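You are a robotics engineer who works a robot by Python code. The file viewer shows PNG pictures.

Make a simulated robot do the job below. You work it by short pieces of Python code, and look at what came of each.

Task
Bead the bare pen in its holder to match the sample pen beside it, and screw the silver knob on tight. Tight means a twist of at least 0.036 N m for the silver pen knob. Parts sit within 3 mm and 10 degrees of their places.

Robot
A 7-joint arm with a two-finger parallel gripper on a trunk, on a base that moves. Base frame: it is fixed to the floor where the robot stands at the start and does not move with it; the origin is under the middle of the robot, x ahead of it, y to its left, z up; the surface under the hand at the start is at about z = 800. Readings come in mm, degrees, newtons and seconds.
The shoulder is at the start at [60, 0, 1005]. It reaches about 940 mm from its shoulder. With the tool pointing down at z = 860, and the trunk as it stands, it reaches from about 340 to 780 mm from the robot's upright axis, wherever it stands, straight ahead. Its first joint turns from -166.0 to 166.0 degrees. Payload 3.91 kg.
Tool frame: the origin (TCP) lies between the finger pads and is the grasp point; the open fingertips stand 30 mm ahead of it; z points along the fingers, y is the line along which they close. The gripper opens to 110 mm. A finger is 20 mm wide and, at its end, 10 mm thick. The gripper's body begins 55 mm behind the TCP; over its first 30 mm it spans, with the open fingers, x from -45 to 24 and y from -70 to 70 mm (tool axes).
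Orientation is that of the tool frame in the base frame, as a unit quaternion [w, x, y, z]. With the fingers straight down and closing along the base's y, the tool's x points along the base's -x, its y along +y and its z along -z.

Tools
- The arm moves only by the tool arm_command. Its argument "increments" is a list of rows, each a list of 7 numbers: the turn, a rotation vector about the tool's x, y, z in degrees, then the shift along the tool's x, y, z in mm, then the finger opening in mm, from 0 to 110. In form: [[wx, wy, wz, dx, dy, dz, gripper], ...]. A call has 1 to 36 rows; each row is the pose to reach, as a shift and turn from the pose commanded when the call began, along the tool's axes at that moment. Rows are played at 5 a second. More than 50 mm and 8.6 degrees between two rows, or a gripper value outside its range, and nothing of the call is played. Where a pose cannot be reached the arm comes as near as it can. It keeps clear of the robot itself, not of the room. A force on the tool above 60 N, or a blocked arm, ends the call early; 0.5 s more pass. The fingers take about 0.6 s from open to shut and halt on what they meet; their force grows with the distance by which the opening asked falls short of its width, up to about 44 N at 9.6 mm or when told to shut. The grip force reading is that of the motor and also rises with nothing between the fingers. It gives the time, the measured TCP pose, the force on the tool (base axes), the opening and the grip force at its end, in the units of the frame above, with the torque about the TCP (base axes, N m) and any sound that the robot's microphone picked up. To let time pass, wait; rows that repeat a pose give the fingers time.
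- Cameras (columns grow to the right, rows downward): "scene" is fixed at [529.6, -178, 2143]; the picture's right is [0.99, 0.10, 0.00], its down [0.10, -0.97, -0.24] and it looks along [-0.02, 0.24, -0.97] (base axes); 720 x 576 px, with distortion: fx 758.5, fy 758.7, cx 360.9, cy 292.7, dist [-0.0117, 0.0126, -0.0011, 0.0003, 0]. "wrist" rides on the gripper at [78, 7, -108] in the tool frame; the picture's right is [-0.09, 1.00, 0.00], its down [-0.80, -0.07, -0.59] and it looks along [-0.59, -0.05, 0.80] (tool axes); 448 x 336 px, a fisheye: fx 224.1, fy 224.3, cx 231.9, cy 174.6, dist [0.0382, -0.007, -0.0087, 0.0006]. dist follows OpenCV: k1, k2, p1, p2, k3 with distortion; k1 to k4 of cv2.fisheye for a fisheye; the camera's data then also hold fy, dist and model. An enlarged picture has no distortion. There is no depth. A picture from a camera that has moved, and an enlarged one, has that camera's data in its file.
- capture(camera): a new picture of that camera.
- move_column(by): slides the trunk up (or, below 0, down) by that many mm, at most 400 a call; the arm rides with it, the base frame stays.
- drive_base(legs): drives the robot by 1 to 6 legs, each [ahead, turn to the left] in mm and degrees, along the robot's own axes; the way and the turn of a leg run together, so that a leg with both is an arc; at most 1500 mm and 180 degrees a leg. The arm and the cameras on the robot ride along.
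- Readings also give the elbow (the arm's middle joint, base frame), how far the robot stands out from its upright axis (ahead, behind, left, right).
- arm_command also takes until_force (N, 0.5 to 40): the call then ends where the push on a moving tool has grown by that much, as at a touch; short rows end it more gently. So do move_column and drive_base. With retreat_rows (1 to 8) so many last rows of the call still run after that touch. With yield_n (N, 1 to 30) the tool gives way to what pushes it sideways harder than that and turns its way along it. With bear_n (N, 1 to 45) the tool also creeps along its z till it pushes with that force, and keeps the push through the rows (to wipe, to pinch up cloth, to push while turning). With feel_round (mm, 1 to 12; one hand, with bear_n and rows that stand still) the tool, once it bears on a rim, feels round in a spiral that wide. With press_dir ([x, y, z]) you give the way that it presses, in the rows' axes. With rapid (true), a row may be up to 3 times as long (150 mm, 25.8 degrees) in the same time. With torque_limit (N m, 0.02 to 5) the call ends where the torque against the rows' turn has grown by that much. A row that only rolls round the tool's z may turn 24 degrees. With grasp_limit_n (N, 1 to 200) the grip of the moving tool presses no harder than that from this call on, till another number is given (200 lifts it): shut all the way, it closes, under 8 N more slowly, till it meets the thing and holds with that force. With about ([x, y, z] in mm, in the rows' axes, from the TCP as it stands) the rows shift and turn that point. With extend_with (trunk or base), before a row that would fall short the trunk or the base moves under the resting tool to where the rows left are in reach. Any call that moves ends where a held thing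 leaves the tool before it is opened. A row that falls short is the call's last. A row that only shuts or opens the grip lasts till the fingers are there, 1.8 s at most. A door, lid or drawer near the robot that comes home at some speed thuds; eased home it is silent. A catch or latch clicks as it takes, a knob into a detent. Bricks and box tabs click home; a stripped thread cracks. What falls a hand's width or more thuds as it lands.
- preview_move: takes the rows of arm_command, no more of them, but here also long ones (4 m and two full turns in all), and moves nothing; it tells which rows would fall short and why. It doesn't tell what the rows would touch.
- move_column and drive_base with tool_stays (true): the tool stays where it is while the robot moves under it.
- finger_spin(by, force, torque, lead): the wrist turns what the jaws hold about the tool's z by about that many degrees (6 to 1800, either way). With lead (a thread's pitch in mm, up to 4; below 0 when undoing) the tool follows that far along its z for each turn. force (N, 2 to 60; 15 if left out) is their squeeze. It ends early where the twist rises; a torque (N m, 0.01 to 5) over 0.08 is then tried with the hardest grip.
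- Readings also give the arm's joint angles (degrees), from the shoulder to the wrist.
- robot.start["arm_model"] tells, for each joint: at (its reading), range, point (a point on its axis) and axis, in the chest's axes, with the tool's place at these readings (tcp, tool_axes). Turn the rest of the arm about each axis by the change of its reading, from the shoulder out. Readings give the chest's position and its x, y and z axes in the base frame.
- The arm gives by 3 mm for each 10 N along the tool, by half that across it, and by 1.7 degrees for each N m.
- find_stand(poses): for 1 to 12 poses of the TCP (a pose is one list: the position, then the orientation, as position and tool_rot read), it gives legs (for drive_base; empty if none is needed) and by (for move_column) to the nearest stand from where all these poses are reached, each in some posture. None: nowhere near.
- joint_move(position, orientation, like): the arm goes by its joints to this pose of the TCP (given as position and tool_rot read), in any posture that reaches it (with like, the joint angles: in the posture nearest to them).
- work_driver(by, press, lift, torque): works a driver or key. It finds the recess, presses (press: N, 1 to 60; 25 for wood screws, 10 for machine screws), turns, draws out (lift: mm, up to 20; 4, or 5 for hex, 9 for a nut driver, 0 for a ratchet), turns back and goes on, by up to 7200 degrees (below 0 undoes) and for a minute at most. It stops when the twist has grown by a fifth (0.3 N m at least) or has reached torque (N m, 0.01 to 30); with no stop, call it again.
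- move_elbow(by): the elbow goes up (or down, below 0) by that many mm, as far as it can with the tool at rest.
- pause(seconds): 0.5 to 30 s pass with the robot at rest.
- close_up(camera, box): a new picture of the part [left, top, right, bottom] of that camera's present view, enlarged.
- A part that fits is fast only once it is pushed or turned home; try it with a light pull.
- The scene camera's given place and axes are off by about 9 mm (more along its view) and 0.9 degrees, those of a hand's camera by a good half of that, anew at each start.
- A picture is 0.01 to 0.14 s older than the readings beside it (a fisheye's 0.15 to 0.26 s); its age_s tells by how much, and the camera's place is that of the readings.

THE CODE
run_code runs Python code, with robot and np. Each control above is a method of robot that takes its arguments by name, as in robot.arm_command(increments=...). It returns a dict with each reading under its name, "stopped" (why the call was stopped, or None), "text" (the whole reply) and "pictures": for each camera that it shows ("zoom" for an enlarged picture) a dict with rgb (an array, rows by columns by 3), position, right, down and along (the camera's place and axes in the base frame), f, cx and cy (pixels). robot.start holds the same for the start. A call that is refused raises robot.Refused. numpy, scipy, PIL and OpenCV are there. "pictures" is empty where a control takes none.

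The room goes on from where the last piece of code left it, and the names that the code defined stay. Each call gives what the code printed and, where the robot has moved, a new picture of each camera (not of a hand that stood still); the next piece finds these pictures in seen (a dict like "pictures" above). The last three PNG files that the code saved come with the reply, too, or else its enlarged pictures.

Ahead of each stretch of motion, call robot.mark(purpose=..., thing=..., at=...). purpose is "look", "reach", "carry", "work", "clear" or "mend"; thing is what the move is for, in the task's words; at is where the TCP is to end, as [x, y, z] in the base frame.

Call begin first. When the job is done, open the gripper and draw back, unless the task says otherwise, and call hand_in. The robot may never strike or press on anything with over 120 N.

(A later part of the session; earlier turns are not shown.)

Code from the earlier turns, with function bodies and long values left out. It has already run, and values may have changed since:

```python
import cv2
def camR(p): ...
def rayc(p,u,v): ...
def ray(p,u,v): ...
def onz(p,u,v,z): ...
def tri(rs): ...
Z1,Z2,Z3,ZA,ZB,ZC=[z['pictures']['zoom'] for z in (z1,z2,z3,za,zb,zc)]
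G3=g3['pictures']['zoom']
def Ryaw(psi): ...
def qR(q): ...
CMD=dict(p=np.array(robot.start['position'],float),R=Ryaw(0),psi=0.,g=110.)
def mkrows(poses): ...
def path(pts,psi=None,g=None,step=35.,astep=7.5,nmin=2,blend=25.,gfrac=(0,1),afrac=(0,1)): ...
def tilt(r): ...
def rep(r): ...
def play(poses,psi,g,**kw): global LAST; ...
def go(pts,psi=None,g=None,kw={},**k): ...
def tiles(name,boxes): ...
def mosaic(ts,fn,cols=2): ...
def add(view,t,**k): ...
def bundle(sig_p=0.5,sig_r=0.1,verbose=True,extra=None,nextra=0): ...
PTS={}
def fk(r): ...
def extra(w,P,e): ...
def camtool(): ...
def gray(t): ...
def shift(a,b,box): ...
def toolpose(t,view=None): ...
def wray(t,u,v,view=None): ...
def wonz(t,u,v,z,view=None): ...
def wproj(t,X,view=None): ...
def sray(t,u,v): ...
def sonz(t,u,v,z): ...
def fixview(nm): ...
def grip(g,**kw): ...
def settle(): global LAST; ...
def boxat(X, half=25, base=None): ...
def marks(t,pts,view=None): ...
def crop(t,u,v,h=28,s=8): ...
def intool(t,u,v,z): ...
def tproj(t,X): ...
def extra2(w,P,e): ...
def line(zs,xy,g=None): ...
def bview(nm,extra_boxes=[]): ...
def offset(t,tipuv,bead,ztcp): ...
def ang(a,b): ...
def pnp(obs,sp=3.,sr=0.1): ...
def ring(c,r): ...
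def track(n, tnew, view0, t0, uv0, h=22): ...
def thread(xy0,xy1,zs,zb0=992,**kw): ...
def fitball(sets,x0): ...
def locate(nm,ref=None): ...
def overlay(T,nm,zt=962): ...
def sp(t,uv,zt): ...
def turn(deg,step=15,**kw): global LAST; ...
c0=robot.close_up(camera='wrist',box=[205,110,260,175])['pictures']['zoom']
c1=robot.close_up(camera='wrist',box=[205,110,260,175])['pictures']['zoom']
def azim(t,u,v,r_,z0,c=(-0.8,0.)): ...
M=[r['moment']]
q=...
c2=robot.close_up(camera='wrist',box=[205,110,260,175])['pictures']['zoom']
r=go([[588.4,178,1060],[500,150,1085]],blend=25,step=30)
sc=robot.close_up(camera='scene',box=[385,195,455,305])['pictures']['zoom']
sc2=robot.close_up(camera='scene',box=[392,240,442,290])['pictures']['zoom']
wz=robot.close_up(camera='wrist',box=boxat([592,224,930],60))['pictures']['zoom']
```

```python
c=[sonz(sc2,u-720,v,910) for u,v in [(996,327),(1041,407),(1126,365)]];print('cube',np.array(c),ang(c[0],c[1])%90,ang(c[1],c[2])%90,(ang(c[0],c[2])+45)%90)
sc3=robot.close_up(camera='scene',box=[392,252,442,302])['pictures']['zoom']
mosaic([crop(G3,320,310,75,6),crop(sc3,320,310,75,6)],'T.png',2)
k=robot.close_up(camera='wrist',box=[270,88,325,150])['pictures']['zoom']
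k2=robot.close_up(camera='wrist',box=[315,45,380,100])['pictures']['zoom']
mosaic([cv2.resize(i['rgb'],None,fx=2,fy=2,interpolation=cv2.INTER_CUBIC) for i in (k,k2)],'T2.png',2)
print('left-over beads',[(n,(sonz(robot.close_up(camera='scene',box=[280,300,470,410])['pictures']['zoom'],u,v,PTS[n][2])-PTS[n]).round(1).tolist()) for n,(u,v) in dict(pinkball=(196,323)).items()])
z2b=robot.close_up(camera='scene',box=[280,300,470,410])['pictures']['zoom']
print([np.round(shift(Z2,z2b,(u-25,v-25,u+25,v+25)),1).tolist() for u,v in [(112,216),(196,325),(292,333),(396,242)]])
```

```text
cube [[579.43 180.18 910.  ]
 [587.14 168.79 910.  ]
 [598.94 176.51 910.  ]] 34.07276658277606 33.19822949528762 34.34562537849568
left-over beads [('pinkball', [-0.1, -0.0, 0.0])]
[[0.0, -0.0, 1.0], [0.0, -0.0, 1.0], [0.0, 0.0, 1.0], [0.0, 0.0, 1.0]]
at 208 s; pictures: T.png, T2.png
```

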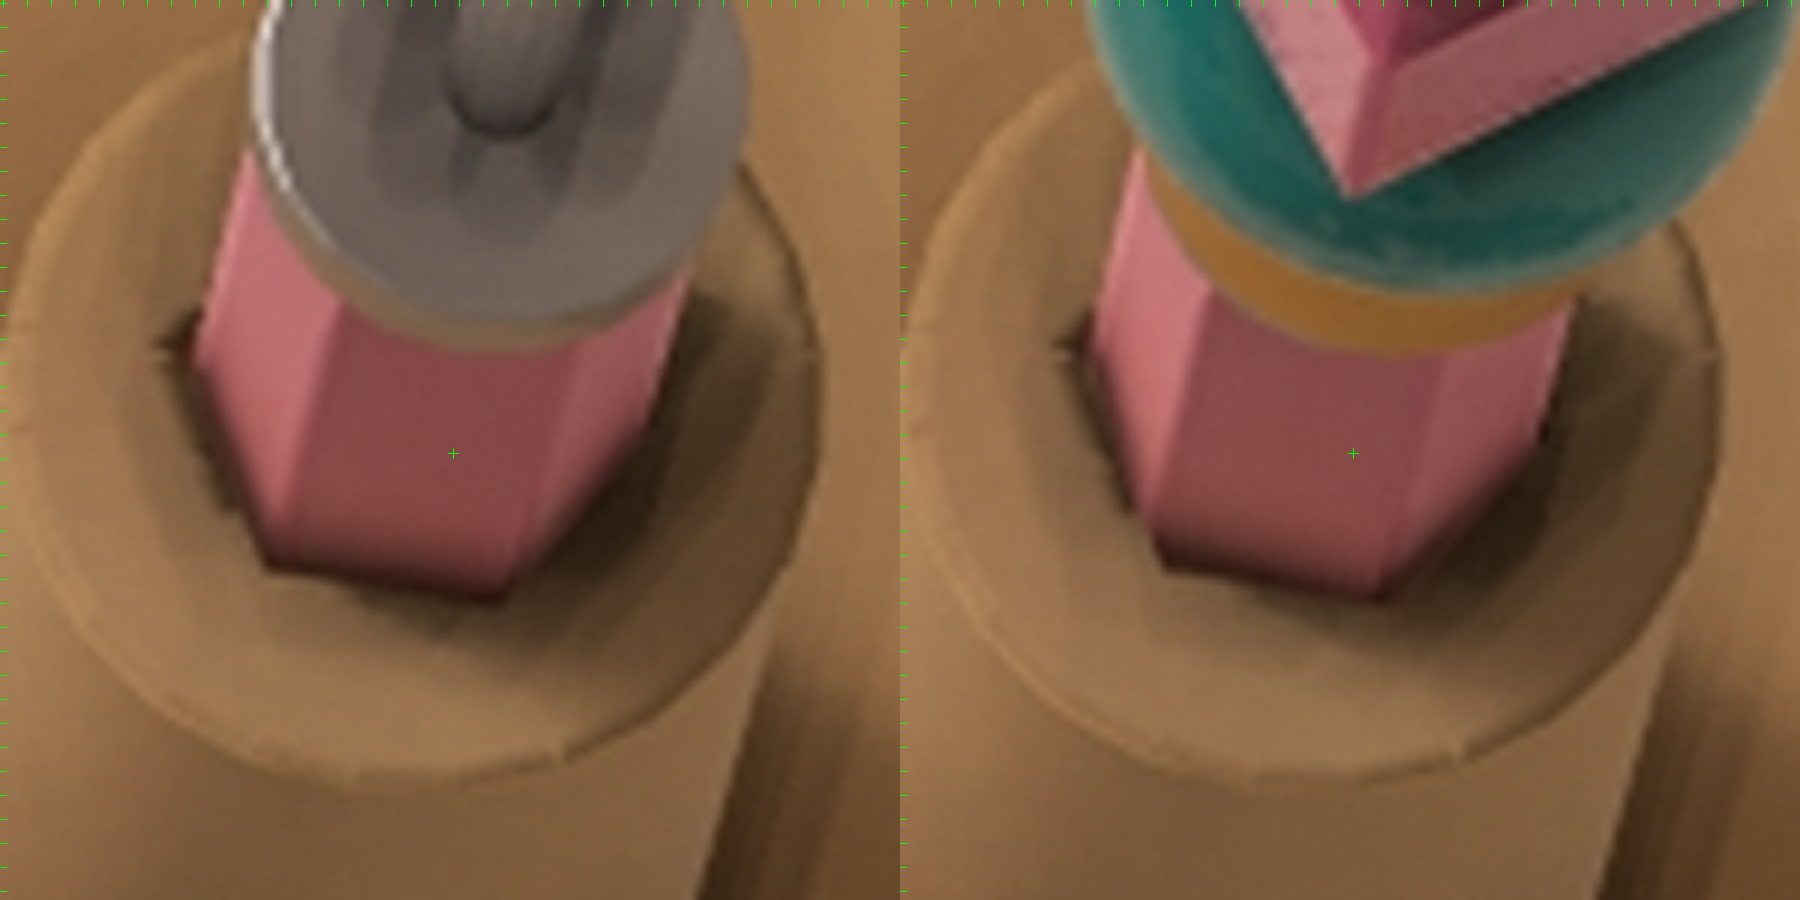

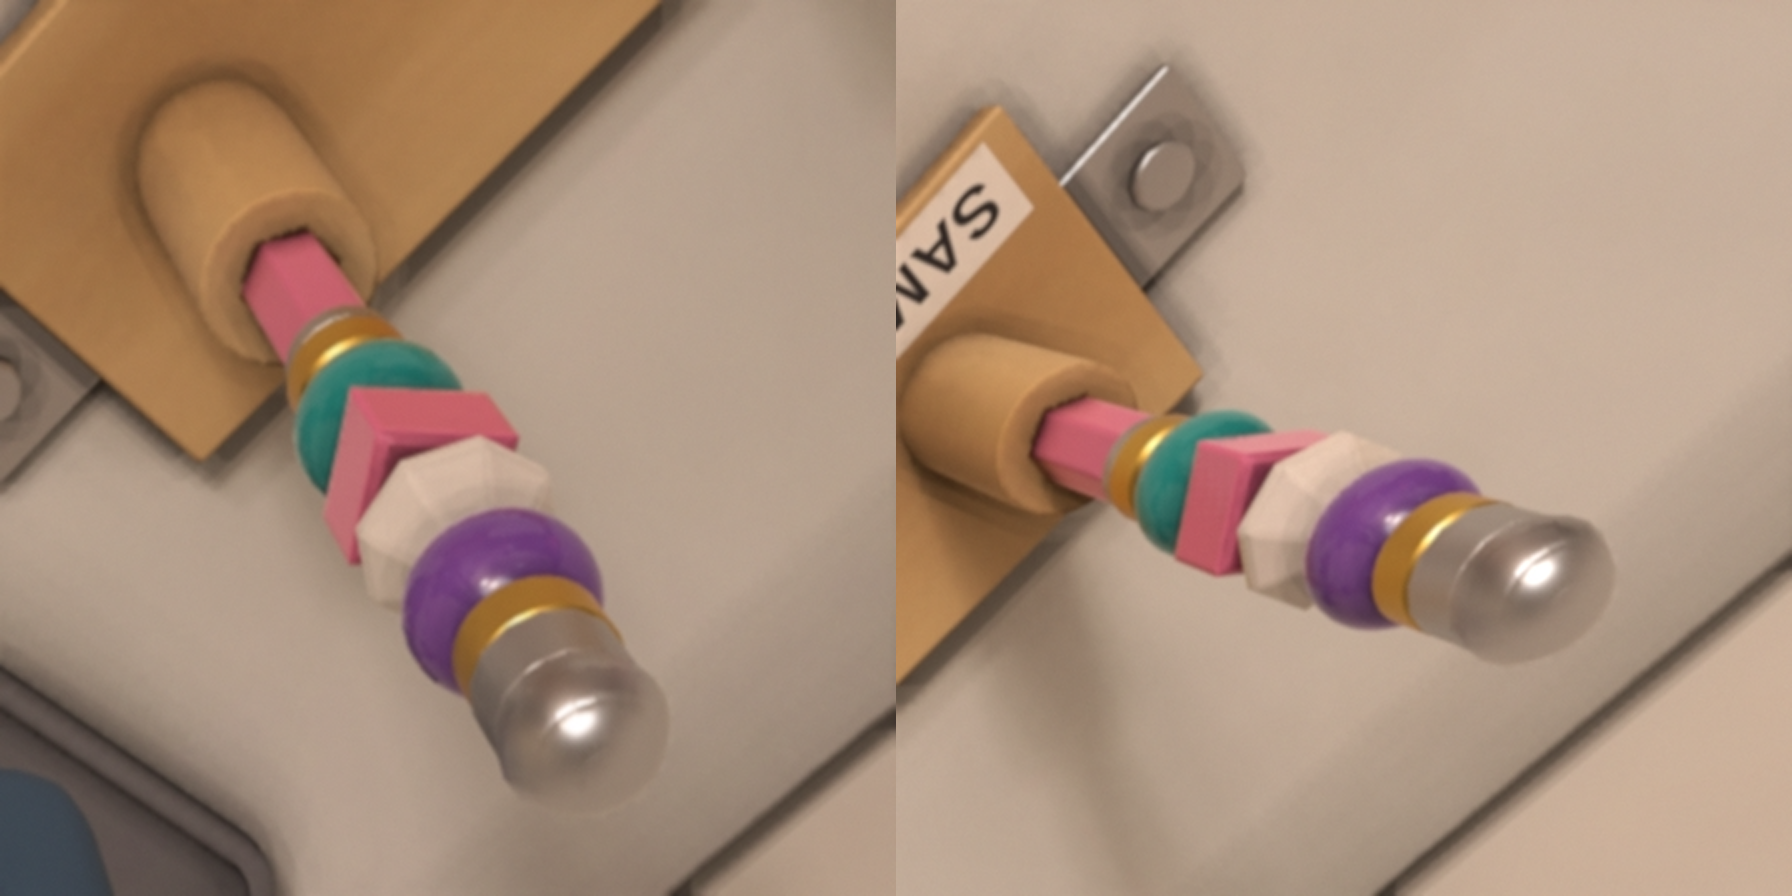

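Request:
hand_in()

```text
Handed in.
```

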